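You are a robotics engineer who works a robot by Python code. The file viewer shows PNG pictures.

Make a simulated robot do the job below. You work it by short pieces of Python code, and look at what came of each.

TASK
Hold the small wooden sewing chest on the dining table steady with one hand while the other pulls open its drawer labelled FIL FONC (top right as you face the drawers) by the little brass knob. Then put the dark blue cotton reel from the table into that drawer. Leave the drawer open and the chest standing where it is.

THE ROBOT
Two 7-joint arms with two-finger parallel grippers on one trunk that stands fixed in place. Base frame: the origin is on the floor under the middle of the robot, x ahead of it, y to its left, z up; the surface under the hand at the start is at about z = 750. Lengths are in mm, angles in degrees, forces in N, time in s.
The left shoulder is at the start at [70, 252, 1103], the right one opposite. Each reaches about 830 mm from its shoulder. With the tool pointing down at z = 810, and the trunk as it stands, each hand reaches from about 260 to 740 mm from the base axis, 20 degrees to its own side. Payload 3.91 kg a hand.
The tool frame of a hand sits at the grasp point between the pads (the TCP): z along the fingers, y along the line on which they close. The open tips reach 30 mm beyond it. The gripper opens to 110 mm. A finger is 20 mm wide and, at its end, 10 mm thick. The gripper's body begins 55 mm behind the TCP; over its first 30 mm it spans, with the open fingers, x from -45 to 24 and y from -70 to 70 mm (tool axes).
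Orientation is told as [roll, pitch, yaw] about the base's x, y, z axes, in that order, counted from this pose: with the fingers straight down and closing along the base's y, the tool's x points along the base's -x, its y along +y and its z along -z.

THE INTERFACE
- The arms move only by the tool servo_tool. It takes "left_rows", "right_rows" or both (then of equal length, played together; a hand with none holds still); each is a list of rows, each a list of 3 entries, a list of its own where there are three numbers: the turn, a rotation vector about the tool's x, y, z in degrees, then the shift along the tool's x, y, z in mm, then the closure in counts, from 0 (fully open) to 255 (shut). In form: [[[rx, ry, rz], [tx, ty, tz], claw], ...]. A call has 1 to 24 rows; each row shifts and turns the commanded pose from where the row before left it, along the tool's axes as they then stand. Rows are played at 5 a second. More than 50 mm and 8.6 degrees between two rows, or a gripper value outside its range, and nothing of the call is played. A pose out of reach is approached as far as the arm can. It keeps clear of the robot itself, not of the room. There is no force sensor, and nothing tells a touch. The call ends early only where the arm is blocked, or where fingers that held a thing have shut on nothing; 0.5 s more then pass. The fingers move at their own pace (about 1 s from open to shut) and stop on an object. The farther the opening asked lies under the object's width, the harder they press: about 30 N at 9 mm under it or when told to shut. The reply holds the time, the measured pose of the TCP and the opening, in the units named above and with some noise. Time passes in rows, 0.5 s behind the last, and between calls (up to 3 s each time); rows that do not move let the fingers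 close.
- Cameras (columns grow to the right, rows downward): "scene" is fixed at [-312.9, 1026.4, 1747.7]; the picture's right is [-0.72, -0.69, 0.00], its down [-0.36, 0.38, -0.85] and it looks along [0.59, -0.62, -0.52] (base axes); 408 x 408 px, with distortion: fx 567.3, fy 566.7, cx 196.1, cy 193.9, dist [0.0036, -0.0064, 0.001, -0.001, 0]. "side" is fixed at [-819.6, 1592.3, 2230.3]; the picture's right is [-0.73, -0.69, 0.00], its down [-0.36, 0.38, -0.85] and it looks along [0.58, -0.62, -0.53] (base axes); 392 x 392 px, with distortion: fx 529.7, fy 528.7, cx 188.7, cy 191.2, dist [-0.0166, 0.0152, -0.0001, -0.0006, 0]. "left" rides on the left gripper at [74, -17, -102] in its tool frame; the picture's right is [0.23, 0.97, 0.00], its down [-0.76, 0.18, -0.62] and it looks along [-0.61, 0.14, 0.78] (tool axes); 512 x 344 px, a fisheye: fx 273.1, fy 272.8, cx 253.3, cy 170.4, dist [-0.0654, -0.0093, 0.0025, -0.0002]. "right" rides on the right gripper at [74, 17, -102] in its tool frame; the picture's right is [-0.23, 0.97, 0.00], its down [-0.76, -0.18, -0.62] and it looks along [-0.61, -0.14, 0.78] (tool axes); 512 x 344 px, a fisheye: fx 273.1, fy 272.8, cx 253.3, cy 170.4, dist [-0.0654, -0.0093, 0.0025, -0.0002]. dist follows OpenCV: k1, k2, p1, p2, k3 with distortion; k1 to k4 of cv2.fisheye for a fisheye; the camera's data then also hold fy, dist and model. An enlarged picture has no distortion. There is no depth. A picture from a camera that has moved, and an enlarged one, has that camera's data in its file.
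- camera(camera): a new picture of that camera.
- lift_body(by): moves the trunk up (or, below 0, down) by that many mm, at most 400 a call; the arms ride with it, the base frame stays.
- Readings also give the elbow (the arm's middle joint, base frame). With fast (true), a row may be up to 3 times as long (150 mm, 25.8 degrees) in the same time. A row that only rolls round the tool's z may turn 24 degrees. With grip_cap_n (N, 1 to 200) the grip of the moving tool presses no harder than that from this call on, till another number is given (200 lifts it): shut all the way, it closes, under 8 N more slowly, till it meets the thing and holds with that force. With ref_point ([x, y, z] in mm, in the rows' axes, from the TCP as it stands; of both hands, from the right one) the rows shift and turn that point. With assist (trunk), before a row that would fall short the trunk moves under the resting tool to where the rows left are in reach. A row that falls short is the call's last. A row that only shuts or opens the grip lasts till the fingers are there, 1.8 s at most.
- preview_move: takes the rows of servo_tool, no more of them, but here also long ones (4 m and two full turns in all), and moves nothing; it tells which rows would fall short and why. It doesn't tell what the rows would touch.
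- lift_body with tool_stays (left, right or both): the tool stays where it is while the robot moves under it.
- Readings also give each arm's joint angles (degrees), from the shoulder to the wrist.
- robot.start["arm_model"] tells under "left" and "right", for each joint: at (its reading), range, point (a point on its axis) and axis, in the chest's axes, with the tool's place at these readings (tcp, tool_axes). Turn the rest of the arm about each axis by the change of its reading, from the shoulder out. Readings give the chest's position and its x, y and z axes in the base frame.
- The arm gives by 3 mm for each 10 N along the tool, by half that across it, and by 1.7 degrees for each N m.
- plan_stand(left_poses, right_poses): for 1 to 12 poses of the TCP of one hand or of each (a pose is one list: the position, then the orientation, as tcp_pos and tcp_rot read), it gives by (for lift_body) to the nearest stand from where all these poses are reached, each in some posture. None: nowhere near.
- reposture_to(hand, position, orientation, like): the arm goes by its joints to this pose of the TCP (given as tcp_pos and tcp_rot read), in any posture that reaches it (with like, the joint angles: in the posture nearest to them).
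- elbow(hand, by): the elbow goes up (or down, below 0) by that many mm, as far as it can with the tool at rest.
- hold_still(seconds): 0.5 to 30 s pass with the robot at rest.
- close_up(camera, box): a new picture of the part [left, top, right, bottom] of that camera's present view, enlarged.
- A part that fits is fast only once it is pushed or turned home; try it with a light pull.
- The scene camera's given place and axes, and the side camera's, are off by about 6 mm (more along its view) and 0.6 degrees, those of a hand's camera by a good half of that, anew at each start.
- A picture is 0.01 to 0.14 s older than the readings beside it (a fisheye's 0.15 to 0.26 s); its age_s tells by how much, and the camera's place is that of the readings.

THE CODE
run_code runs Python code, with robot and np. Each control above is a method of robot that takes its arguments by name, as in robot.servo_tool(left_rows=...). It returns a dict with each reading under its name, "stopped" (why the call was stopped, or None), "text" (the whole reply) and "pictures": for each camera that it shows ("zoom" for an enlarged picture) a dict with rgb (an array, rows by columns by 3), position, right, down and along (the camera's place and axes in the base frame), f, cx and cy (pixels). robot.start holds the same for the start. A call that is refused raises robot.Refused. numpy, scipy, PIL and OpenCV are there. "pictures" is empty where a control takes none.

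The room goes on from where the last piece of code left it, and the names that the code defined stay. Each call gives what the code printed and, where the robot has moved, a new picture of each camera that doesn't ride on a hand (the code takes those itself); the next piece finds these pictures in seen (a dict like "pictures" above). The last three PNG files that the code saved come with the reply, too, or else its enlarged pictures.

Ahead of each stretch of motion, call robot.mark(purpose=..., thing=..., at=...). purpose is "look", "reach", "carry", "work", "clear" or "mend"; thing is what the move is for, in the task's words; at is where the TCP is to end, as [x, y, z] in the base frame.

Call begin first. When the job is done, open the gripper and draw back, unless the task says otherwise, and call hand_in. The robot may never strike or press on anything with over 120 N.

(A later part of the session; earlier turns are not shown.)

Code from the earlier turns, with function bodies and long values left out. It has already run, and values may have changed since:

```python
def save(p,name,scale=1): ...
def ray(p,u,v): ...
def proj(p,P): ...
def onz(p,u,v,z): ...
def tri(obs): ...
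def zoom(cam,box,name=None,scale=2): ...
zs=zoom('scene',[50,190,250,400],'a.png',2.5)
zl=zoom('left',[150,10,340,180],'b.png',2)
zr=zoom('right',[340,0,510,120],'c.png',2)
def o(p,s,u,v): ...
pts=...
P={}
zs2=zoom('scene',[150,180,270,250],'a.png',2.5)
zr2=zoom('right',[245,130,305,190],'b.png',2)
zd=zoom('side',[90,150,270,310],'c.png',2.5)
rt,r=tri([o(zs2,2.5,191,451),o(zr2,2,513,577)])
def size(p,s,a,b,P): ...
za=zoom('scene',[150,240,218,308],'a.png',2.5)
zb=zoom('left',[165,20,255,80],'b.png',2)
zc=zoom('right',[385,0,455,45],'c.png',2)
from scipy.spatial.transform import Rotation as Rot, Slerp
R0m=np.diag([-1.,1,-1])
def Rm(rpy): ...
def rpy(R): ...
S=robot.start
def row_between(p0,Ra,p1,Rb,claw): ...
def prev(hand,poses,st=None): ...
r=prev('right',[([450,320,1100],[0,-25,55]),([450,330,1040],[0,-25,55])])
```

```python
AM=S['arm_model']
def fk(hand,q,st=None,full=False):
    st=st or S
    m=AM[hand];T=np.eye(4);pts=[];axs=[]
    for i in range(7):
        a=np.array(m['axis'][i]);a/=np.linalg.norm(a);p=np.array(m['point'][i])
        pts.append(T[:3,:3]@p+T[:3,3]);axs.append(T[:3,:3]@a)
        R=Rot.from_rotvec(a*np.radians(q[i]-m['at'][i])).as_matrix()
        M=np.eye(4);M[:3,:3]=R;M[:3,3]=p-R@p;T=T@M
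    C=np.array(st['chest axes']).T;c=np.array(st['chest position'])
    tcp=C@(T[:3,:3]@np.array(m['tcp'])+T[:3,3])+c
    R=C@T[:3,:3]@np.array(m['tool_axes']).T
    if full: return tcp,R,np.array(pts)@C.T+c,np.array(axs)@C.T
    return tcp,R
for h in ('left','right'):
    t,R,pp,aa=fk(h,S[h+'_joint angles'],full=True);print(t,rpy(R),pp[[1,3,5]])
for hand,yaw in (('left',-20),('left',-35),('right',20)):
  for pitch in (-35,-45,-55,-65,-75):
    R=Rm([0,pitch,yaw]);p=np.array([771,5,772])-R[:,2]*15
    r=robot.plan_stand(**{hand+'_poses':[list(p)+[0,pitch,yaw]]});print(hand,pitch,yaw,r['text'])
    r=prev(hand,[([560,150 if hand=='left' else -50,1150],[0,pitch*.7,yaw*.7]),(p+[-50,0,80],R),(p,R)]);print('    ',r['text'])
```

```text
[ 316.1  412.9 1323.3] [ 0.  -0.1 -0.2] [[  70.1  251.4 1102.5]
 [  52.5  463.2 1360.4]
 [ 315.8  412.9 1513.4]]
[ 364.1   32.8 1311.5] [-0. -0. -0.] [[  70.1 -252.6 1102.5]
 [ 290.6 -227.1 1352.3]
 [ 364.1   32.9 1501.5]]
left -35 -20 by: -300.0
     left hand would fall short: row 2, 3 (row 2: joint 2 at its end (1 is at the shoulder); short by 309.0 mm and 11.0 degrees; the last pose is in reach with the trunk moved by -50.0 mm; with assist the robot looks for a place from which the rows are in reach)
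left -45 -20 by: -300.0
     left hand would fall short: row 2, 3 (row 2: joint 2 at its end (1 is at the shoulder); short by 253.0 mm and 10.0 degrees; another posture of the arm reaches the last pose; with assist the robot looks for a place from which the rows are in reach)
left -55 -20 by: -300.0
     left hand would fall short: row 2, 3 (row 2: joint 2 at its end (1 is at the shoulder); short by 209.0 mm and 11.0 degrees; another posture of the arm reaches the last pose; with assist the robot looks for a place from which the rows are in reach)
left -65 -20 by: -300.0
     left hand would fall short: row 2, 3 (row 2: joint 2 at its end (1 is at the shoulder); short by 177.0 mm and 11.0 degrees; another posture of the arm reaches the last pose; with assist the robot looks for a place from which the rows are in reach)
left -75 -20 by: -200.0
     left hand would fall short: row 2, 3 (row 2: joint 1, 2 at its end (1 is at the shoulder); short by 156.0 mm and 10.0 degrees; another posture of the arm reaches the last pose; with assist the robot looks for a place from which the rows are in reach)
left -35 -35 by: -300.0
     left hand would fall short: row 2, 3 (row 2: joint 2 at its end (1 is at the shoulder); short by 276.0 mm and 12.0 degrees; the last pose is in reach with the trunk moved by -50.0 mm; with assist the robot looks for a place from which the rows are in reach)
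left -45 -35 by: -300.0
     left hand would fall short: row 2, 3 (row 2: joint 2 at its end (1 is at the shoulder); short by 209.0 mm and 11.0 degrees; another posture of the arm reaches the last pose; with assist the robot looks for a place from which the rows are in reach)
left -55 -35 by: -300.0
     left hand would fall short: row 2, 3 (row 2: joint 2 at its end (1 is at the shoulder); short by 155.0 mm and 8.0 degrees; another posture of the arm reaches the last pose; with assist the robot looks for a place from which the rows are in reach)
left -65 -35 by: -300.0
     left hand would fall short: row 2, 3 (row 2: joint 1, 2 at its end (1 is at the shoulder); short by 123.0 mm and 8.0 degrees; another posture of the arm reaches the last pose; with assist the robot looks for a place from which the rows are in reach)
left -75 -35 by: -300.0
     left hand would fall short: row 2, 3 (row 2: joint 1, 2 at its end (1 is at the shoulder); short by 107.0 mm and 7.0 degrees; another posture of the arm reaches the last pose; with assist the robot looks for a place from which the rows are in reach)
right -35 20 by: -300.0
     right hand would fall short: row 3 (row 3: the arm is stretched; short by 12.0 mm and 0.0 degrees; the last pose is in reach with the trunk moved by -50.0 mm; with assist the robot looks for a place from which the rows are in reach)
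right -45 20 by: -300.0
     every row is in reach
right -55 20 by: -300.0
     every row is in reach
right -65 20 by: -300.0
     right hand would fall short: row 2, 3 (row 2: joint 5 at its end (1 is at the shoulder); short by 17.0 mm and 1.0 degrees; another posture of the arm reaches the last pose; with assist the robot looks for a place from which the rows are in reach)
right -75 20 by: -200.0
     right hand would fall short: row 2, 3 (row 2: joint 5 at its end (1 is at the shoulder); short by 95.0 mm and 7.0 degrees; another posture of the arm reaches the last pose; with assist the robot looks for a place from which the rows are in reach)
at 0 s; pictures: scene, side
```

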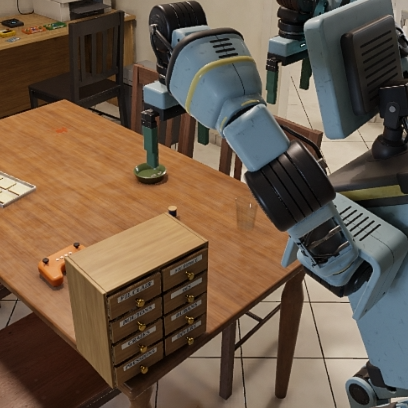

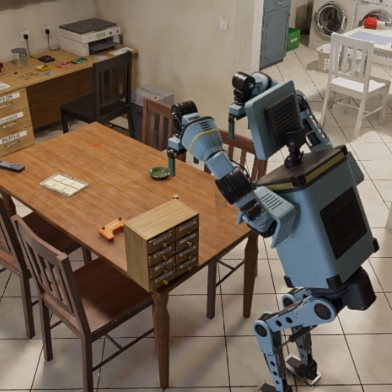

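```python
from scipy.optimize import least_squares
import time
def rodr(a,t):
    K=np.array([[0,-a[2],a[1]],[a[2],0,-a[0]],[-a[1],a[0],0]]);return np.eye(3)+np.sin(t)*K+(1-np.cos(t))*K@K
MM={h:dict(ax=np.array(AM[h]['axis'])/np.linalg.norm(AM[h]['axis'],axis=1)[:,None],pt=np.array(AM[h]['point']),at=np.array(AM[h]['at']),tcp=np.array(AM[h]['tcp']),R=Rot.from_matrix(np.array(AM[h]['tool_axes']).T).as_matrix(),rng=np.array(AM[h]['range'])) for h in AM}
def fk(hand,q,st=None,full=False):
    st=st or S;m=MM[hand];R=np.array(st['chest axes']).T;t=np.array(st['chest position'],float);pts=[];axs=[]
    for i in range(7):
        a=m['ax'][i];p=m['pt'][i];pts.append(R@p+t);axs.append(R@a)
        Q=rodr(a,np.radians(q[i]-m['at'][i]));t=t+R@(p-Q@p);R=R@Q
    if full: return R@m['tcp']+t,R@m['R'],np.array(pts),np.array(axs)
    return R@m['tcp']+t,R@m['R']
def ik(hand,p,R,q0,st=None,it=60):
    m=MM[hand];q=np.clip(np.array(q0,float),m['rng'][:,0],m['rng'][:,1])
    for k in range(it):
        t,Rc,pts,axs=fk(hand,q,st,True)
        e=np.r_[(p-t)/300,Rot.from_matrix(R@Rc.T).as_rotvec()]
        if np.linalg.norm(e)<1e-3: return q,True
        J=np.vstack([np.cross(axs,t-pts).T/300,axs.T]);w=np.ones(7)
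        for _ in range(2):
            Jw=J*w;dq=np.degrees(Jw.T@np.linalg.solve(Jw@Jw.T+1e-3*np.eye(6),e))
            bad=((q<=m['rng'][:,0])&(dq<0))|((q>=m['rng'][:,1])&(dq>0))
            if not bad.any():break
            w[bad]=0
        dq*=min(1,25/max(1e-9,abs(dq).max()));q=np.clip(q+dq,m['rng'][:,0],m['rng'][:,1])
    return q,False
rng=np.random.default_rng(0)
def allik(hand,p,R,n=60,st=None,show=True):
    m=MM[hand];sol=[]
    for _ in range(n):
        q,ok=ik(hand,np.array(p,float),R,rng.uniform(m['rng'][:,0],m['rng'][:,1]),st)
        if ok and all(abs(q-s).max()>14 for s in sol): sol.append(q)
    sol.sort(key=lambda q:q[2])
    if show:
      for q in sol:
        _,_,pts,_=fk(hand,q,st,True);print('   ',q.round(),'elb',pts[3].round(),'wr',pts[5].round(),'marg',round(np.minimum(q-m['rng'][:,0],m['rng'][:,1]-q).min()))
    return sol
t0=time.time()
for nm,h,p,r in [('knob','left',[340,360,985],[-30,-15,-5]),('pulled','left',[245,369,985],[-30,-15,-5]),('reel','left',[762,10,783],[0,-45,-30]),('reel','left',[762,12,783],[0,-50,-45]),('drop','left',[315,350,985],[0,-45,-95]),('hold','right',[450,320,1040],[0,-45,70]),('hold','right',[450,290,1040],[0,-40,60]),('dropR','right',[315,350,985],[0,-55,85])]:
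    print(nm,h,p,r);allik(h,p,Rm(r))
print(time.time()-t0)
zd=zoom('side',[150,20,392,392],'a.png',2.5)
zd2=zoom('scene',[120,0,408,330],'b.png',2.5)
```

```text
1.] wr [ 306.  458. 1144.] marg 0
    [ 64. 114. -38. 132. 132. -54.   5.] elb [  24.  563. 1213.] wr [ 306.  458. 1144.] marg 12
    [ 49. 124. -32. 132. -35.  46. 172.] elb [  36.  537. 1273.] wr [ 306.  459. 1144.] marg 0
    [ 30. 145. -32. 132.   4.  38. 133.] elb [  93.  454. 1368.] wr [ 306.  458. 1144.] marg 2
    [ 43. 129. -31. 132. 154. -42. -17.] elb [  48.  518. 1303.] wr [ 306.  458. 1144.] marg 10
    [ 36. 137. -31. 132. -12.  39. 149.] elb [  67.  489. 1338.] wr [ 306.  458. 1144.] marg 10
    [  33.   53.   31.  132.  103. -111.   32.] elb [107. 527. 918.] wr [ 306.  458. 1144.] marg 4
    [  31.   55.   32.  132.  -77.  109. -148.] elb [100. 534. 927.] wr [ 306.  458. 1144.] marg 6
    [  13.   67.   40.  132.  -72.   94. -153.] elb [ 61. 566. 990.] wr [ 306.  458. 1144.] marg 12
    [-50.  77.  89. 132. 117. -74.  19.] elb [  28.  583. 1094.] wr [ 306.  458. 1144.] marg 12
    [144. -19. 103. 132.  76. 105.  63.] elb [ 367.  169. 1232.] wr [ 306.  458. 1144.] marg 4
    [-66.  77. 103. 132. 119. -70.  17.] elb [  25.  582. 1114.] wr [ 306.  458. 1144.] marg 0
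    [160. -14. 116. 132.  70.  89.  68.] elb [ 329.  197. 1306.] wr [ 306.  458. 1144.] marg 9
    [ 162.  -13.  117.  132. -111.  -87. -111.] elb [ 324.  202. 1314.] wr [ 306.  458. 1144.] marg 8
pulled left [245, 369, 985] [-30, -15, -5]
    [ 170.  125. -110.  143.  116. -101.   24.] elb [-30. 539. 965.] wr [ 211.  467. 1144.] marg 0
    [ 157.  123. -103.  143.  -62.   93. -159.] elb [ -51.  546. 1001.] wr [ 211.  467. 1144.] marg 1
    [ 132.  122.  -88.  143.  -59.   81. -167.] elb [ -78.  549. 1071.] wr [ 211.  467. 1144.] marg 1
    [ 115.  123.  -77.  143.  -55.   73. -172.] elb [ -87.  546. 1121.] wr [ 211.  467. 1144.] marg 0
    [112. 124. -75. 143. 126. -71.   7.] elb [ -88.  545. 1132.] wr [ 211.  467. 1144.] marg 1
    [ 79. 132. -59. 143. 140. -54. -11.] elb [ -76.  514. 1248.] wr [ 211.  467. 1144.] marg 1
    [ 75. 134. -57. 143. -37.  52. 166.] elb [ -70.  508. 1264.] wr [ 211.  467. 1144.] marg 1
    [ 56. 144. -53. 143. 162. -43. -36.] elb [ -29.  467. 1338.] wr [ 211.  467. 1144.] marg 1
    [ 54. 145. -53. 143. -15.  42. 140.] elb [ -21.  460. 1347.] wr [ 211.  467. 1144.] marg 1
    [   9.   49.   60.  143.  115. -113.   30.] elb [ 15. 520. 911.] wr [ 211.  467. 1144.] marg 1
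    [   3.   51.   63.  143.  -65.  109. -152.] elb [ -3. 528. 930.] wr [ 211.  467. 1144.] marg 1
    [ -16.   56.   73.  143.  -63.   97. -157.] elb [-40. 542. 981.] wr [ 211.  467. 1144.] marg 1
    [-28.  57.  80. 143. 118. -91.  19.] elb [ -58.  548. 1016.] wr [ 211.  467. 1144.] marg 1
    [ 131.  -10.   87.  143. -115. -114. -144.] elb [ 396.  222. 1173.] wr [ 211.  467. 1144.] marg 1
    [133. -10.  88. 143.  65. 113.  37.] elb [ 394.  221. 1178.] wr [ 211.  467. 1144.] marg 1
    [ -47.   58.   92.  143.  -59.   82. -166.] elb [ -77.  550. 1067.] wr [ 211.  468. 1144.] marg 1
    [-51.  58.  95. 143. 122. -79.  12.] elb [ -80.  549. 1081.] wr [ 211.  467. 1144.] marg 1
    [ 170.   -4.  110.  143. -123.  -78. -124.] elb [ 292.  255. 1353.] wr [ 211.  467. 1144.] marg 0
reel left [762, 10, 783] [0, -45, -30]
    [ 116.   -7. -147.   34.  144.  -14.   -5.] elb [ 396.  192. 1057.] wr [646.  77. 917.] marg 0
    [ 114.   -4. -134.   34.  119.  -17.    7.] elb [ 396.  205. 1047.] wr [646.  77. 917.] marg 13
    [ 111.   -3. -125.   35.  -73.   20. -169.] elb [ 396.  212. 1039.] wr [645.  77. 917.] marg 3
    [ 108.   -1. -111.   34.  -89.   24. -168.] elb [ 393.  220. 1024.] wr [646.  77. 917.] marg 4
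    [  99.    0.  -80.   35. -116.   34. -172.] elb [383. 223. 989.] wr [646.  77. 917.] marg 0
    [ 93.  -2. -58.  34.  48. -39.   1.] elb [373. 214. 967.] wr [646.  77. 917.] marg 21
    [  86.   -9.  -26.   34. -155.   45.  169.] elb [358. 186. 946.] wr [646.  77. 917.] marg 3
    [ 85. -14. -10.  35.  13. -47. -18.] elb [351. 167. 943.] wr [645.  77. 918.] marg 9
    [ 85. -19.   8.  34.   0. -48. -26.] elb [346. 146. 946.] wr [646.  77. 917.] marg 4
reel left [762, 12, 783] [0, -50, -45]
    [ 112.   -5. -147.   28.   15.   21.  113.] elb [ 394.  204. 1036.] wr [659. 115. 905.] marg 0
    [ 107.   -1. -117.   28.  146.  -22.  -47.] elb [ 392.  221. 1018.] wr [659. 115. 905.] marg 18
    [ 99.   1. -82.  28. 101. -30. -36.] elb [384. 226. 990.] wr [659. 115. 905.] marg 24
    [ 96.  -0. -67.  28. -94.  33. 145.] elb [379. 223. 979.] wr [659. 115. 905.] marg 23
    [ 93.  -2. -55.  28.  75. -36. -36.] elb [376. 218. 971.] wr [659. 115. 905.] marg 21
    [  92.   -3.  -48.   28. -111.   38.  143.] elb [373. 214. 967.] wr [659. 115. 905.] marg 20
    [ 89.  -7. -24.  28.  48. -43. -42.] elb [366. 197. 958.] wr [659. 115. 905.] marg 16
    [ 87. -12.  -5.  28.  32. -47. -48.] elb [362. 182. 955.] wr [659. 115. 905.] marg 11
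    [  87.  -13.    2.   28. -153.   48.  130.] elb [361. 176. 956.] wr [659. 115. 905.] marg 10
    [ 88. -17.  17.  28.  16. -49. -54.] elb [359. 165. 959.] wr [659. 115. 905.] marg 6
    [112. -21. 142.  28. 102.  36.  94.] elb [ 381.  150. 1036.] wr [659. 115. 905.] marg 2
    [112. -21. 142.  28. -78. -36. -86.] elb [ 381.  150. 1036.] wr [659. 115. 905.] marg 2
drop left [315, 350, 985] [0, -45, -95]
    [ 170.  105. -129.  126.  128.  -88.  -66.] elb [  44.  579. 1041.] wr [ 327.  484. 1119.] marg 0
    [ 159.  103. -120.  126.  -50.   85.  112.] elb [  40.  581. 1059.] wr [ 327.  484. 1119.] marg 11
    [ 97. 102. -68. 126. -42.  75. 102.] elb [  34.  583. 1129.] wr [ 327.  484. 1119.] marg 18
    [ 65. 108. -42. 126. 146. -68. -87.] elb [  39.  574. 1186.] wr [ 327.  484. 1119.] marg 18
    [ 20. 146. -33. 126.  13.  58.  40.] elb [ 138.  451. 1362.] wr [ 327.  484. 1119.] marg 1
    [  46.  118.  -32.  126.  157.  -62. -100.] elb [  55.  552. 1248.] wr [ 327.  484. 1119.] marg 7
    [ 42. 122. -31. 126. -19.  60.  76.] elb [  62.  543. 1266.] wr [ 327.  484. 1119.] marg 18
    [ 31. 132. -30. 126.  -6.  57.  61.] elb [  90.  508. 1316.] wr [ 327.  484. 1119.] marg 15
    [ 25.  58.  31. 126. -60. 106. 127.] elb [ 83. 542. 939.] wr [ 327.  484. 1119.] marg 9
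    [  23.   60.   32.  126.  121. -104.  -54.] elb [ 77. 548. 949.] wr [ 327.  484. 1119.] marg 11
    [ 140.  -15.  105.  126. -118. -114.  158.] elb [ 381.  194. 1212.] wr [ 327.  484. 1120.] marg 1
    [151. -11. 113. 126.  59. 104. -16.] elb [ 360.  213. 1264.] wr [ 327.  484. 1119.] marg 11
hold right [450, 320, 1040] [0, -45, 70]
    [ 146.  -22. -106.   69.  107.  -34.   23.] elb [ 341. -104. 1229.] wr [ 404.  194. 1174.] marg 1
    [ 137.  -20.  -95.   69.  -89.   43. -155.] elb [ 361. -112. 1189.] wr [ 404.  194. 1174.] marg 3
    [125. -20. -82.  69.  76. -55.  24.] elb [ 371. -111. 1134.] wr [ 404.  194. 1174.] marg 3
    [ 122.  -21.  -79.   69. -108.   58. -157.] elb [ 371. -108. 1120.] wr [ 404.  194. 1174.] marg 2
    [113. -23. -69.  69.  61. -67.  18.] elb [ 365.  -97. 1078.] wr [ 404.  194. 1174.] marg 0
hold right [450, 290, 1040] [0, -40, 60]
    [ 159.  -23. -116.   74.  -61.   31. -147.] elb [ 307.  -98. 1281.] wr [ 389.  184. 1186.] marg 0
    [ 152.  -20. -108.   74.  105.  -38.   38.] elb [ 330. -111. 1256.] wr [ 389.  184. 1186.] marg 3
    [123. -19. -79.  74.  68. -67.  36.] elb [ 375. -119. 1128.] wr [ 389.  184. 1185.] marg 4
    [ 118.  -20.  -73.   74. -118.   72. -147.] elb [ 374. -113. 1103.] wr [ 389.  184. 1186.] marg 3
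    [109. -23. -64.  74.  52. -80.  28.] elb [ 363.  -98. 1062.] wr [ 389.  184. 1185.] marg 0
dropR right [315, 350, 985] [0, -55, 85]
    [ 137.  -23. -103.   88. -117.   24. -126.] elb [ 353.  -96. 1184.] wr [ 302.  195. 1094.] marg 0
    [131. -22. -99.  88.  63. -30.  48.] elb [ 363. -101. 1157.] wr [ 301.  195. 1094.] marg 1
    [ 123.  -21.  -94.   88. -119.   37. -139.] elb [ 370. -105. 1117.] wr [ 301.  195. 1094.] marg 2
    [ 98. -23. -77.  88.  49. -58.  22.] elb [ 347.  -96. 1000.] wr [ 301.  195. 1094.] marg 0
    [  98.  -23.  -77.   88. -131.   58. -159.] elb [ 347.  -96. 1000.] wr [ 302.  195. 1094.] marg 0
3.868731737136841
at 0 s; pictures: a.png, b.png
```

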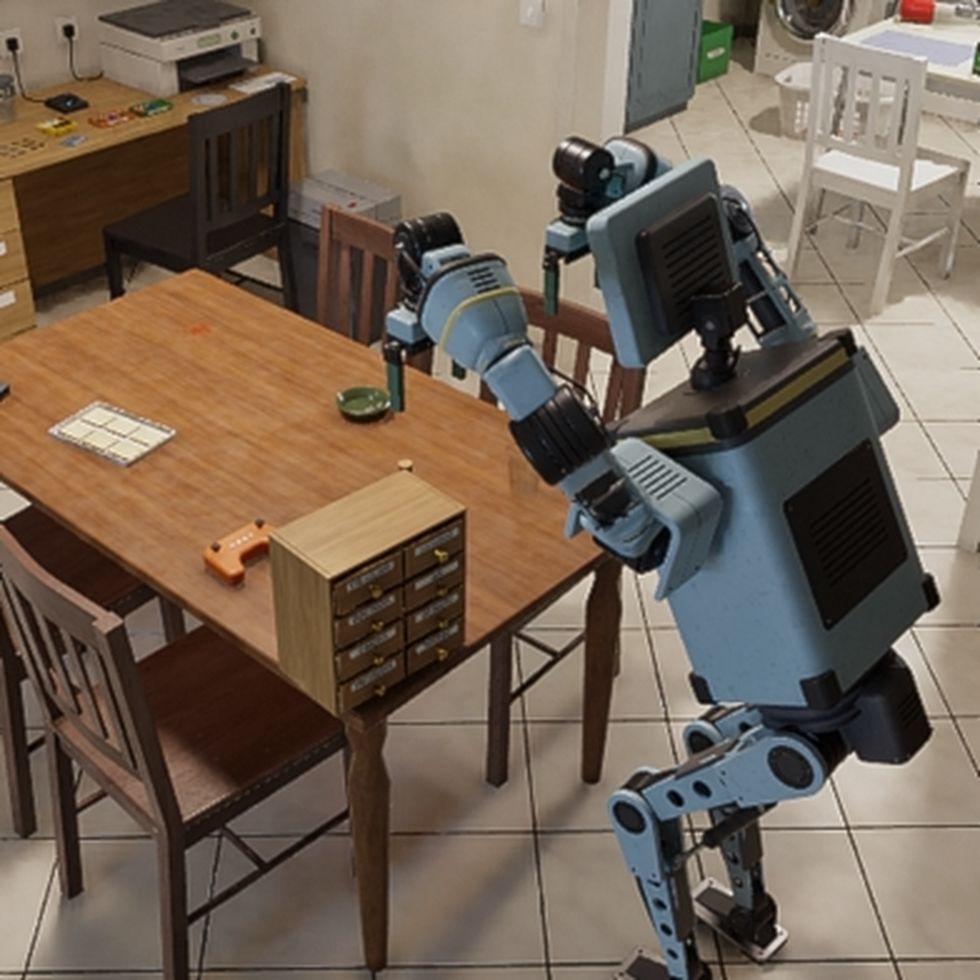

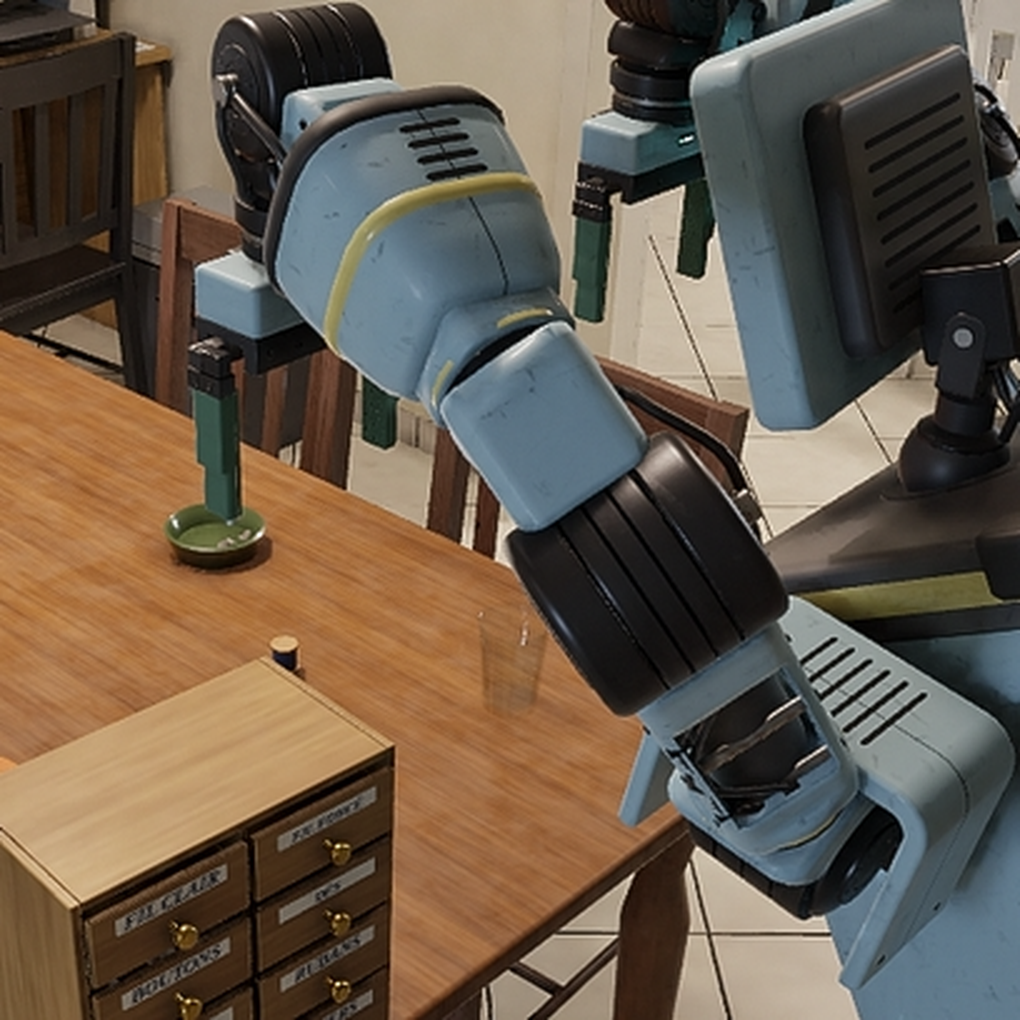

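```python
for p,r in [([450,305,1045],[0,-45,70]),([450,300,1045],[0,-45,85]),([450,300,1045],[0,-40,70]),([450,300,1045],[0,-45,55]),([450,290,1045],[0,-35,70]),([450,320,1045],[0,-50,80])]:
    print(p,r,prev('right',[([440,150,1170],[0,r[1]*.7,r[2]*.6]),(np.array(p)+[0,-10,30],r),(p,r)])['text'])
for p,r in [([312,325,993],[0,-45,85]),([312,315,993],[0,-45,85]),([312,305,993],[0,-45,85]),([312,325,993],[0,-50,85]),([312,325,993],[0,-55,85]),([312,325,993],[0,-60,85]),([312,325,993],[0,-45,95]),([312,325,993],[0,-50,75])]:
    print(p,r,prev('right',[([440,150,1170],[0,r[1]*.7,r[2]*.6]),(np.array(p)+[0,-30,60],r),(p,r)])['text'])
```

```text
[450, 305, 1045] [0, -45, 70] right hand would fall short: row 2, 3 (row 2: the arm would meet the robot's body; short by 43.0 mm and 8.0 degrees; the last pose is in reach with the trunk moved by 100.0 mm; with assist the robot looks for a place from which the rows are in reach)
[450, 300, 1045] [0, -45, 85] right hand would fall short: row 2, 3 (row 2: joint 7 at its end (1 is at the shoulder); short by 21.0 mm and 5.0 degrees; the last pose is in reach with the trunk moved by 50.0 mm; with assist the robot looks for a place from which the rows are in reach)
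[450, 300, 1045] [0, -40, 70] right hand would fall short: row 2, 3 (row 2: the arm would meet the robot's body; short by 73.0 mm and 13.0 degrees; no clear posture reaches the last pose from here; it does with the tool turned by [13.0, 4.0, 7.0] degrees about the base axes; with assist the robot looks for a place from which the rows are in reach)
[450, 300, 1045] [0, -45, 55] right hand would fall short: row 2, 3 (row 2: the arm would meet the robot's body; short by 75.0 mm and 11.0 degrees; no clear posture reaches the last pose from here; it does with the tool turned by [13.0, 0.0, 7.0] degrees about the base axes; with assist the robot looks for a place from which the rows are in reach)
[450, 290, 1045] [0, -35, 70] right hand would fall short: row 2, 3 (row 2: the arm would meet the robot's body; short by 81.0 mm and 14.0 degrees; no clear posture reaches the last pose from here; it does with the tool turned by [13.0, 5.0, 6.0] degrees about the base axes; with assist the robot looks for a place from which the rows are in reach)
[450, 320, 1045] [0, -50, 80] right hand would fall short: row 2, 3 (row 2: the arm would meet the robot's body; short by 25.0 mm and 5.0 degrees; no clear posture reaches the last pose from here; it does with the tool turned by [15.0, -3.0, 0.0] degrees about the base axes; with assist the robot looks for a place from which the rows are in reach)
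[312, 325, 993] [0, -45, 85] right hand would fall short: row 2, 3 (row 2: the arm would meet the robot's body; short by 43.0 mm and 7.0 degrees; no clear posture reaches the last pose from here; it does with the tool turned by [15.0, -1.0, 0.0] degrees about the base axes; with assist the robot looks for a place from which the rows are in reach)
[312, 315, 993] [0, -45, 85] right hand would fall short: row 2, 3 (row 2: the arm would meet the robot's body; short by 20.0 mm and 3.0 degrees; the last pose is in reach with the trunk moved by 100.0 mm; with assist the robot looks for a place from which the rows are in reach)
[312, 305, 993] [0, -45, 85] right hand would fall short: row 3 (row 3: the arm would meet the robot's body; short by 66.0 mm and 0.0 degrees; the last pose is in reach with the trunk moved by 50.0 mm; with assist the robot looks for a place from which the rows are in reach)
[312, 325, 993] [0, -50, 85] right hand would fall short: row 2, 3 (row 2: the arm would meet the robot's body; short by 10.0 mm and 2.0 degrees; the last pose is in reach with the trunk moved by 100.0 mm; with assist the robot looks for a place from which the rows are in reach)
[312, 325, 993] [0, -55, 85] right hand would fall short: row 3 (row 3: the arm would meet the robot's body; short by 33.0 mm and 0.0 degrees; the last pose is in reach with the trunk moved by 50.0 mm; with assist the robot looks for a place from which the rows are in reach)
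[312, 325, 993] [0, -60, 85] every row is in reach
[312, 325, 993] [0, -45, 95] right hand would fall short: row 2, 3 (row 2: the arm would meet the robot's body; short by 21.0 mm and 4.0 degrees; no clear posture reaches the last pose from here; it does with the tool turned by [30.0, 3.0, 0.0] degrees about the base axes; with assist the robot looks for a place from which the rows are in reach)
[312, 325, 993] [0, -50, 75] right hand would fall short: row 2, 3 (row 2: the arm would meet the robot's body; short by 54.0 mm and 8.0 degrees; no clear posture reaches the last pose from here; it does with the tool turned by [12.0, 4.0, 8.0] degrees about the base axes; with assist the robot looks for a place from which the rows are in reach)
at 0 s; pictures: scene, side
```

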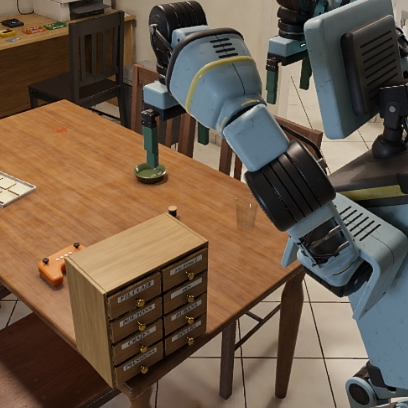

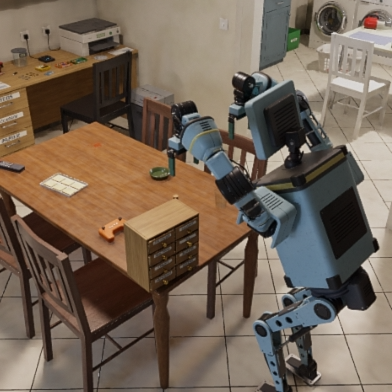

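```python
g1=zoom('scene',[130,70,230,180],'a.png',2.5)
g2=zoom('left',[310,115,430,245],'b.png',2)
g3=zoom('left',[40,80,170,220],'c.png',2)
def toolpts(st,h,P): return np.array(st[h+'_tcp_pos'])+np.array(P,float)@Rm(st[h+'_tcp_rot']).T
print((proj(g2,toolpts(S,'left',[[10,55,30],[-10,55,30],[10,55,0],[-10,55,0],[10,65,30]]))+.5)*2)
print((proj(g3,toolpts(S,'left',[[10,-55,30],[-10,-55,30],[10,-55,0],[-10,-55,0],[10,-65,30]]))+.5)*2)
print((proj(g1,toolpts(S,'left',[[10,55,30],[-10,65,30],[10,65,30],[10,-55,30],[10,-65,30],[-10,-55,30]]))+.5)*2.5)
```

```text
[[273.9 183.5]
 [180.5 358.4]
 [388.6 383.7]
 [269.5 570.5]
 [375.2 205.4]]
[[956.1 279.2]
 [956.2 435.4]
 [860.4 403.1]
 [869.9 576.8]
 [863.1 259. ]]
[[330.5 898.9]
 [214.8 881.1]
 [289.5 918.2]
 [748.1 703. ]
 [783.4 686.5]
 [673.4 671.1]]
at 0 s; pictures: a.png, b.png, c.png
```

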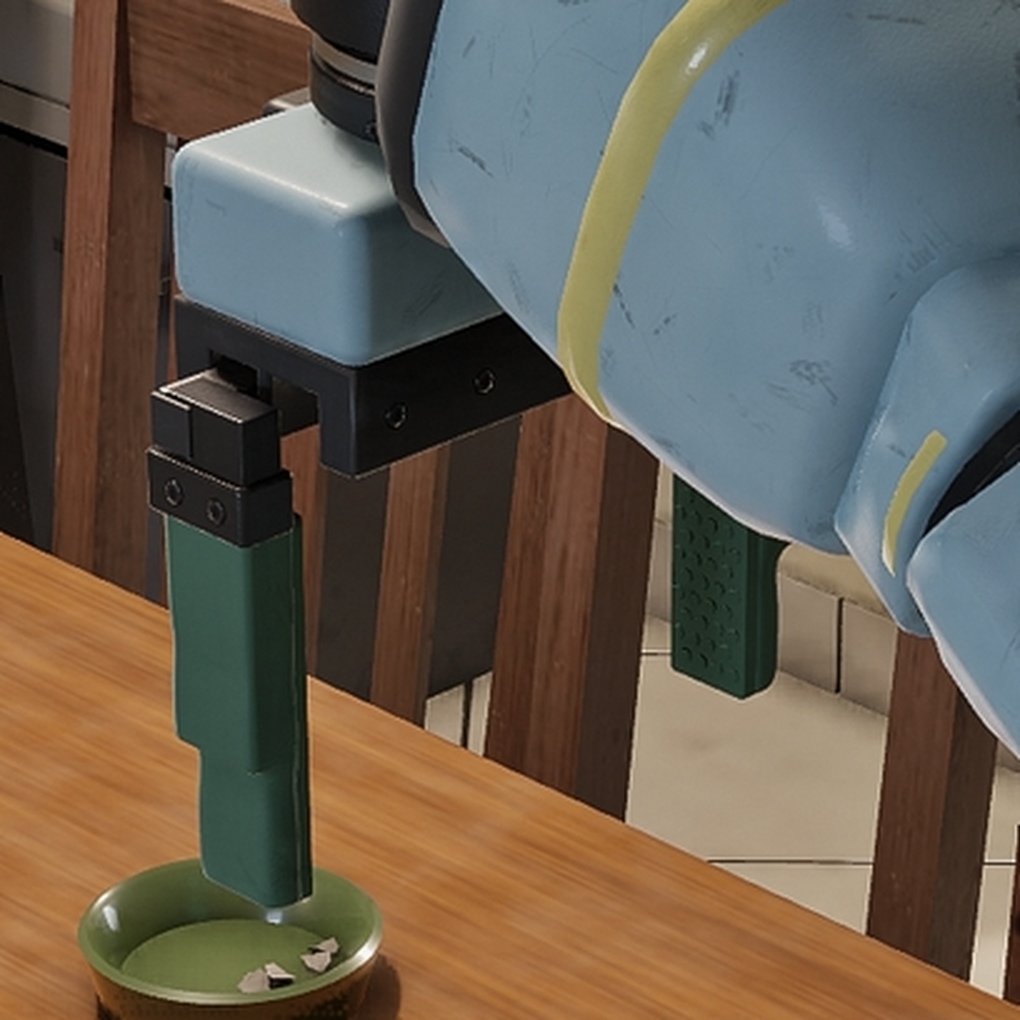

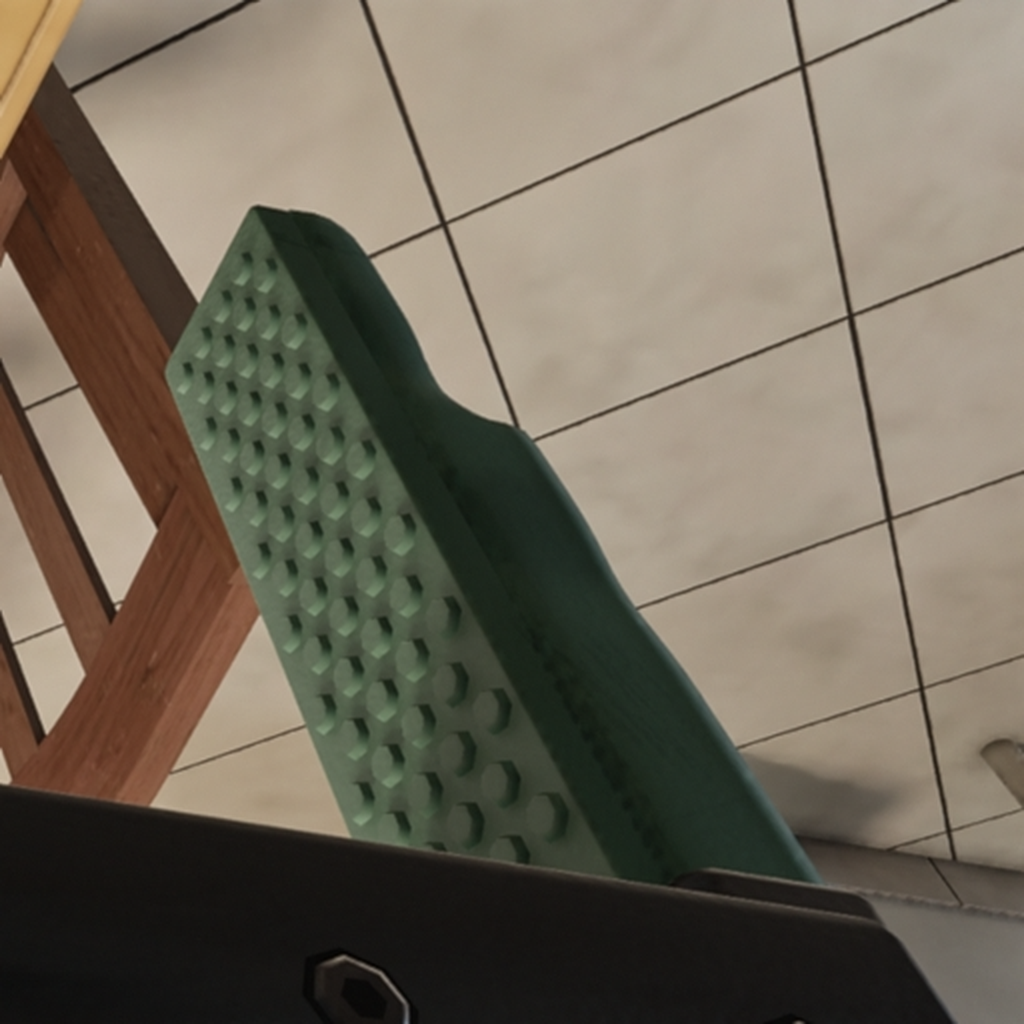

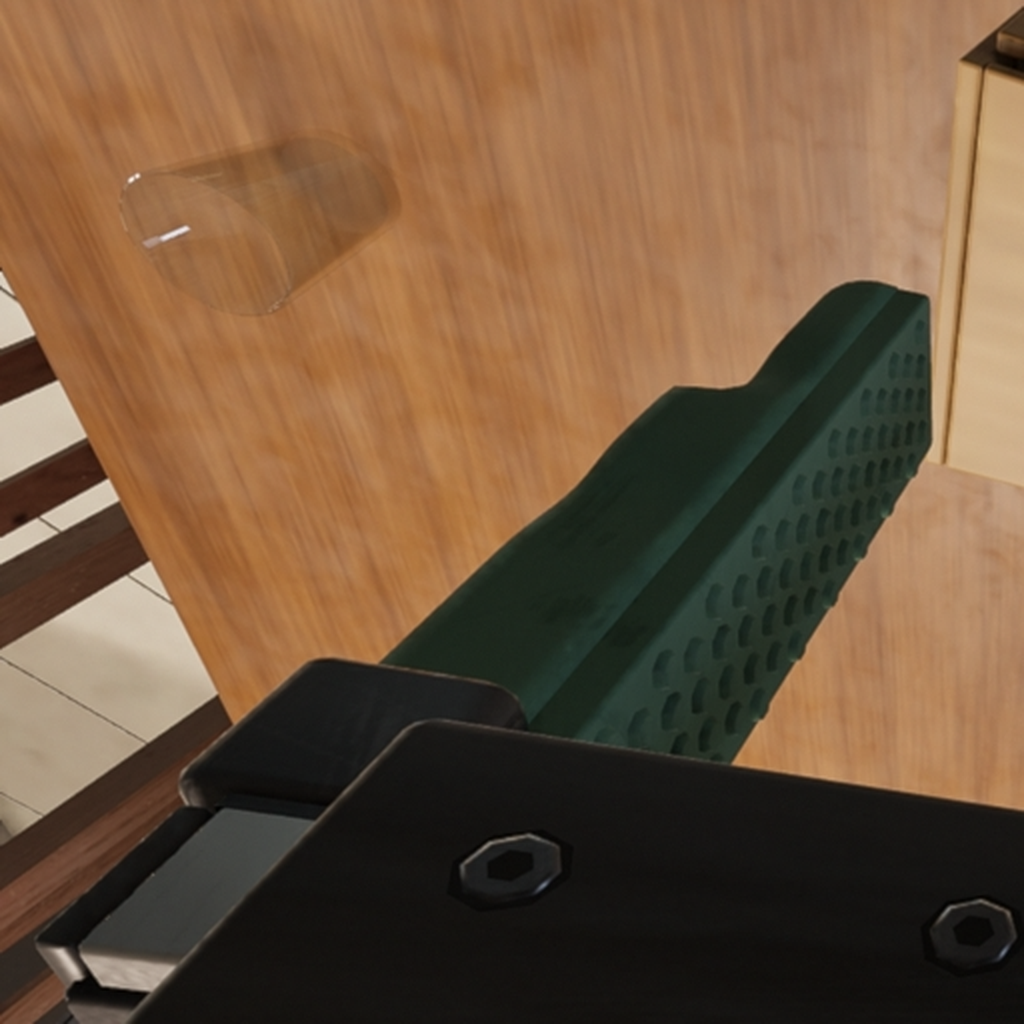

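```python
def intool(st,h,p,s,u,v,axis,val):
    oo,d=ray(*o(p,s,u,v));R=Rm(st[h+'_tcp_rot']);oo=R.T@(oo-st[h+'_tcp_pos']);d=R.T@d
    return oo+d*(val-oo[axis])/d[axis]
print(intool(S,'left',g3,2,415,722,0,23),intool(S,'left',g2,2,880,925,0,23))
print(intool(S,'left',g3,2,672,388,0,10),intool(S,'left',g2,2,525,432,0,10))
print(intool(S,'left',g3,2,312,660,0,12),intool(S,'left',g2,2,865,900,0,12))
print('glass rim',tri([o(g3,2,203,243),o(zs2,2.5,822,388)]))
h2=zoom('right',[330,80,450,200],'b.png',2)
h3=zoom('right',[80,115,200,235],'c.png',2)
print((proj(h2,toolpts(S,'right',[[10,55,30],[-10,55,30]]))+.5)*2)
print((proj(h3,toolpts(S,'right',[[10,-55,30],[-10,-55,30]]))+.5)*2)
h4=zoom('right',[185,85,245,145],'a.png',2)
```

```text
[ 23.  -55.  -58.4] [ 23.   49.7 -58. ]
[ 10.  -69.6  -3.8] [10.  65.2 -3. ]
[ 12.  -71.4 -44.9] [ 12.   64.9 -46.4]
glass rim (array([ 583.9, -128.3,  837.2]), [1.3, 1.3])
[[121.2 304.4]
 [121.5 490.4]]
[[719.  230.2]
 [816.  410.1]]
at 0 s; pictures: b.png, c.png, a.png
```

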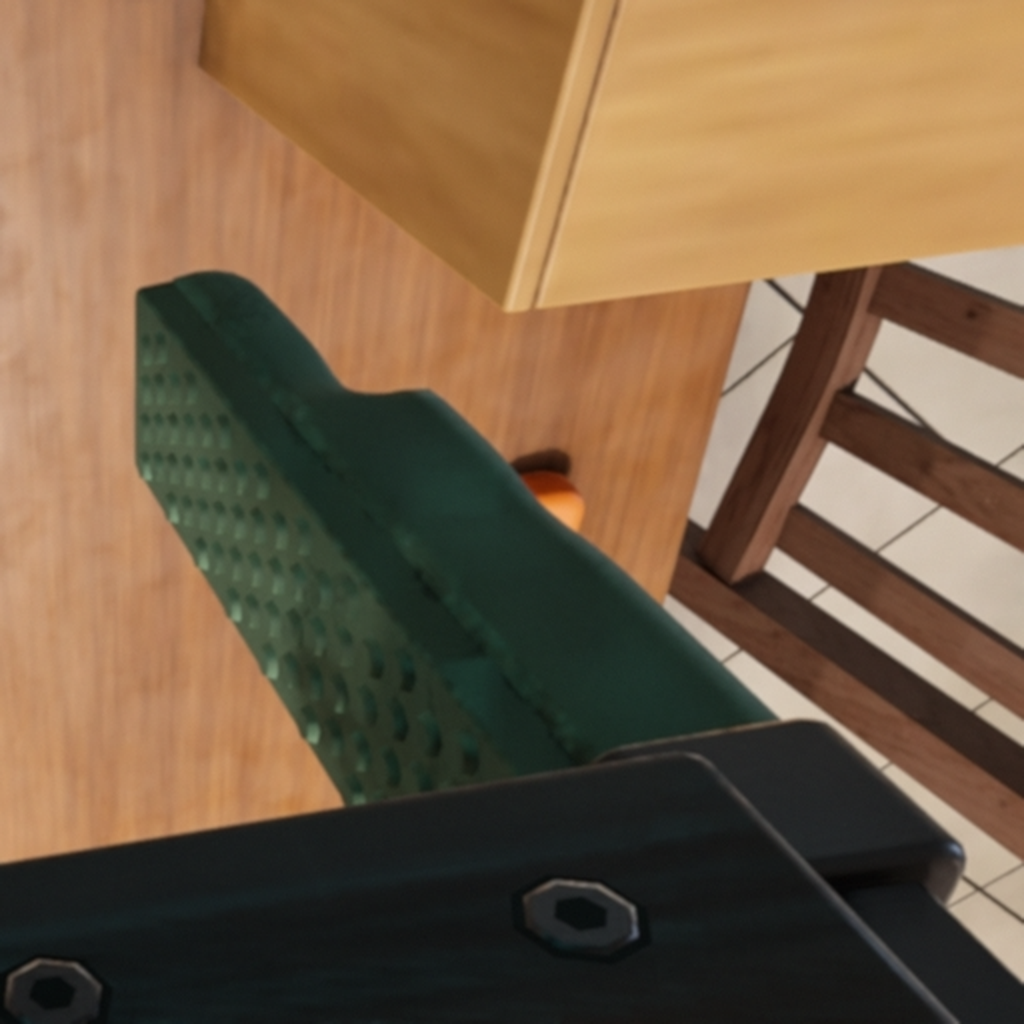

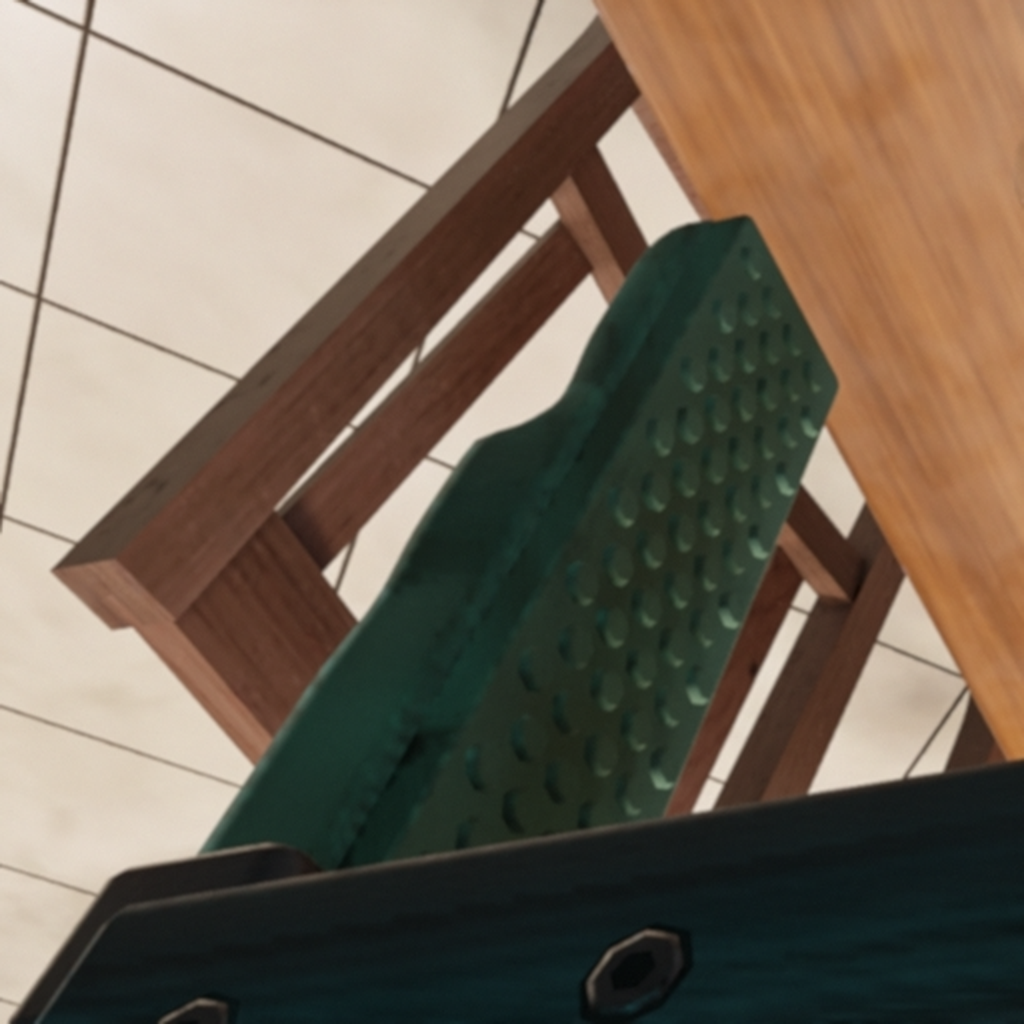

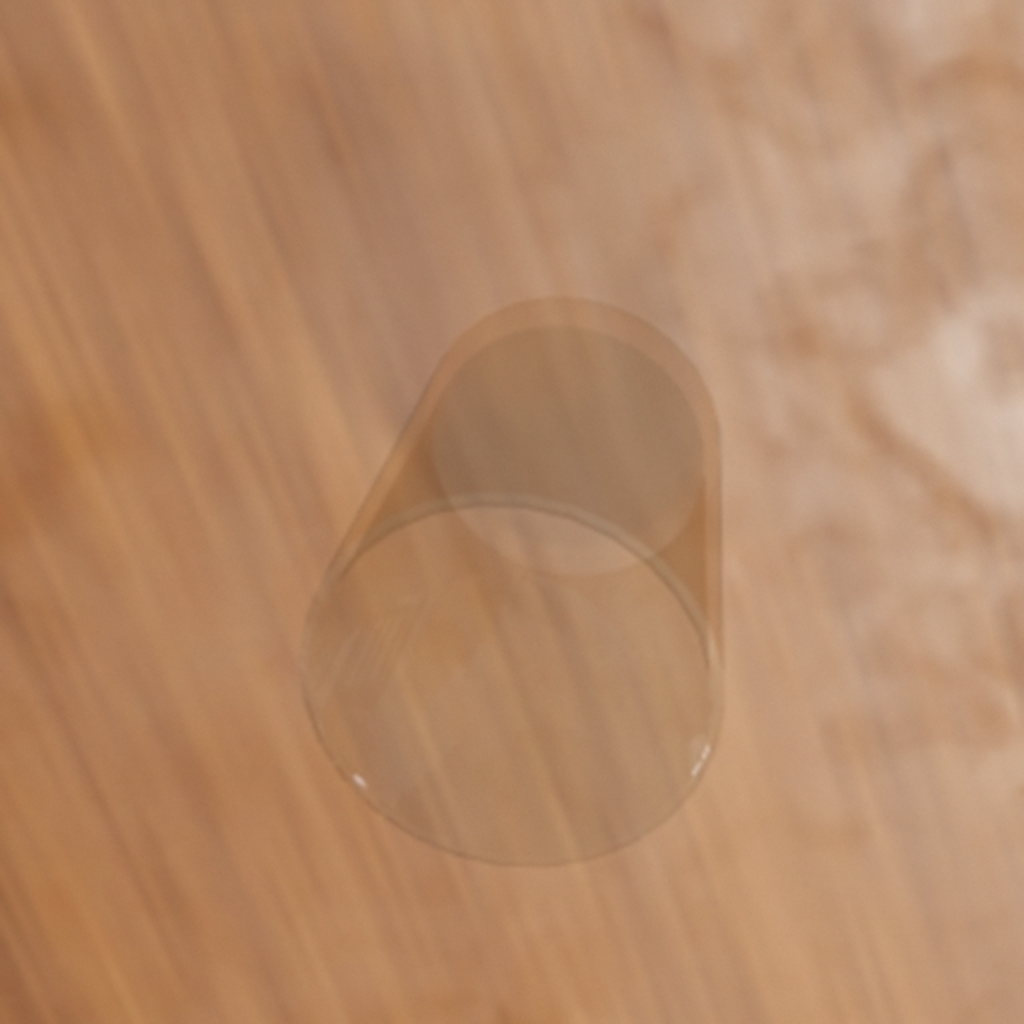

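```python
CAMS=['scene','left','right','side']
for z,c in [(zs,'scene'),(zs2,'scene'),(za,'scene'),(g1,'scene'),(zl,'left'),(zb,'left'),(g2,'left'),(g3,'left'),(zr,'right'),(zr2,'right'),(zc,'right'),(h2,'right'),(h3,'right'),(h4,'right')]: z['cam']=c
def corr(p,E):
    e=E[p['cam']];A=np.stack([p['right'],p['down'],p['along']],1)
    B=A@Rot.from_rotvec(e[:3],degrees=True).as_matrix();q=dict(p)
    q['right'],q['down'],q['along']=B.T;q['position']=np.array(p['position'])+A@e[3:];return q
known=[]
def kn(st,h,P,ob,w=1): known.append((toolpts(st,h,[P])[0],ob,w))
kn(S,'left',[9.6,55,30],o(g2,2,257,205));kn(S,'left',[-9.6,55,30],o(g2,2,164,370))
kn(S,'left',[9.6,-55,30],o(g3,2,930,294));kn(S,'left',[-9.6,-55,30],o(g3,2,933,446))
kn(S,'right',[9.6,55,30],o(h2,2,136,291));kn(S,'right',[-9.6,55,30],o(h2,2,135,466))
kn(S,'right',[9.6,-55,30],o(h3,2,749,213));kn(S,'right',[-9.6,-55,30],o(h3,2,839,384))
kn(S,'left',[9.6,55,30],o(g1,2.5,314,893));kn(S,'left',[9.6,-55,30],o(g1,2.5,744,699));kn(S,'left',[-9.6,-55,30],o(g1,2.5,672,668))
pts['reel top']=[o(zs2,2.5,191,451),o(zr2,2,513,577)]
pts['glass']=[o(g3,2,203,243),o(zs2,2.5,822,388),o(h4,2,513,681)]
pts['knob FF']=[o(za,2.5,608,541),o(zb,2,593,483),o(zc,2,443,489)]
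pts['root FF']=[o(za,2.5,544,490),o(zb,2,576,573),o(zc,2,421,561)]
def BA(verbose=True):
    global E,P
    names=list(pts);x0=np.r_[np.zeros(24),np.concatenate([tri(pts[k])[0] for k in names])]
    def res(x):
        E={c:x[6*i:6*i+6] for i,c in enumerate(CAMS)};r=[]
        for c in CAMS: r+=list(E[c]/(np.array([.4,.4,.4,4,4,7]) if c in('scene','side') else np.array([.22,.22,.22,2.2,2.2,3])))
        def one(X,ob,w=1):
            p,u,v=ob;q=corr(p,E);oo,d=ray(q,u,v);dist=np.linalg.norm(X-oo)
            return list(w*np.cross(d,X-oo)/(0.3+dist*0.0006))
        for X,ob,w in known: r+=one(X,ob,w)
        for i,k in enumerate(names):
            for ob in pts[k]: r+=one(x[24+3*i:27+3*i],ob)
        return np.array(r)
    s=least_squares(res,x0,loss='soft_l1')
    E={c:s.x[6*i:6*i+6] for i,c in enumerate(CAMS)};P={k:s.x[24+3*i:27+3*i] for i,k in enumerate(names)}
    if verbose:
        print('rms',np.sqrt(np.mean(s.fun**2)))
        for c in CAMS: print(c,[round(float(v),2) for v in E[c]])
        for k in names: print(k,P[k],tri([(corr(p,E),u,v) for p,u,v in pts[k]])[1])
BA()
```

```text
rms 0.5744660284218474
scene [-0.09, -0.03, -0.48, 2.17, -0.95, 2.7]
left [-0.06, -0.05, 0.12, 2.17, -1.92, 1.37]
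right [-0.01, -0.26, 0.2, -1.22, 2.13, -1.21]
side [-0.0, -0.0, 0.0, -0.0, -0.0, -0.0]
top FR [ 361.6  283.3 1013.9] [0.1, 0.4, 0.5]
top FL [ 386.   549.2 1015.7] [0.6, 0.4, 0.3]
top BR [ 509.7  270.8 1013.1] [1.4, 1.1, 1.2]
top BL [ 533.5  536.6 1016. ] [0.4, 0.8, 0.4]
knob FF [345.8 354.3 967.8] [0.2, 0.4, 0.3]
knob FC [357.7 483.7 967.9] [0.8, 0.4, 0.4]
knob DES [345.3 354.3 904.5] [0.1, 0.2, 0.3]
knob RUB [345.3 354.7 840.8] [0.1, 0.2, 0.1]
knob DIV [345.5 354.8 776.4] [0.4, 0.5, 0.5]
bot FR [359.9 286.5 746.4] [0.9, 2.8, 2.3]
reel top [776.5  -1.1 780.9] [0.4, 0.4]
glass [ 575.5 -118.1  845.2] [0.4, 0.3, 0.1]
root FF [359.6 353.2 968.2] [0.1, 0.3, 0.3]
at 0 s; pictures: none, as the robot has not moved
```

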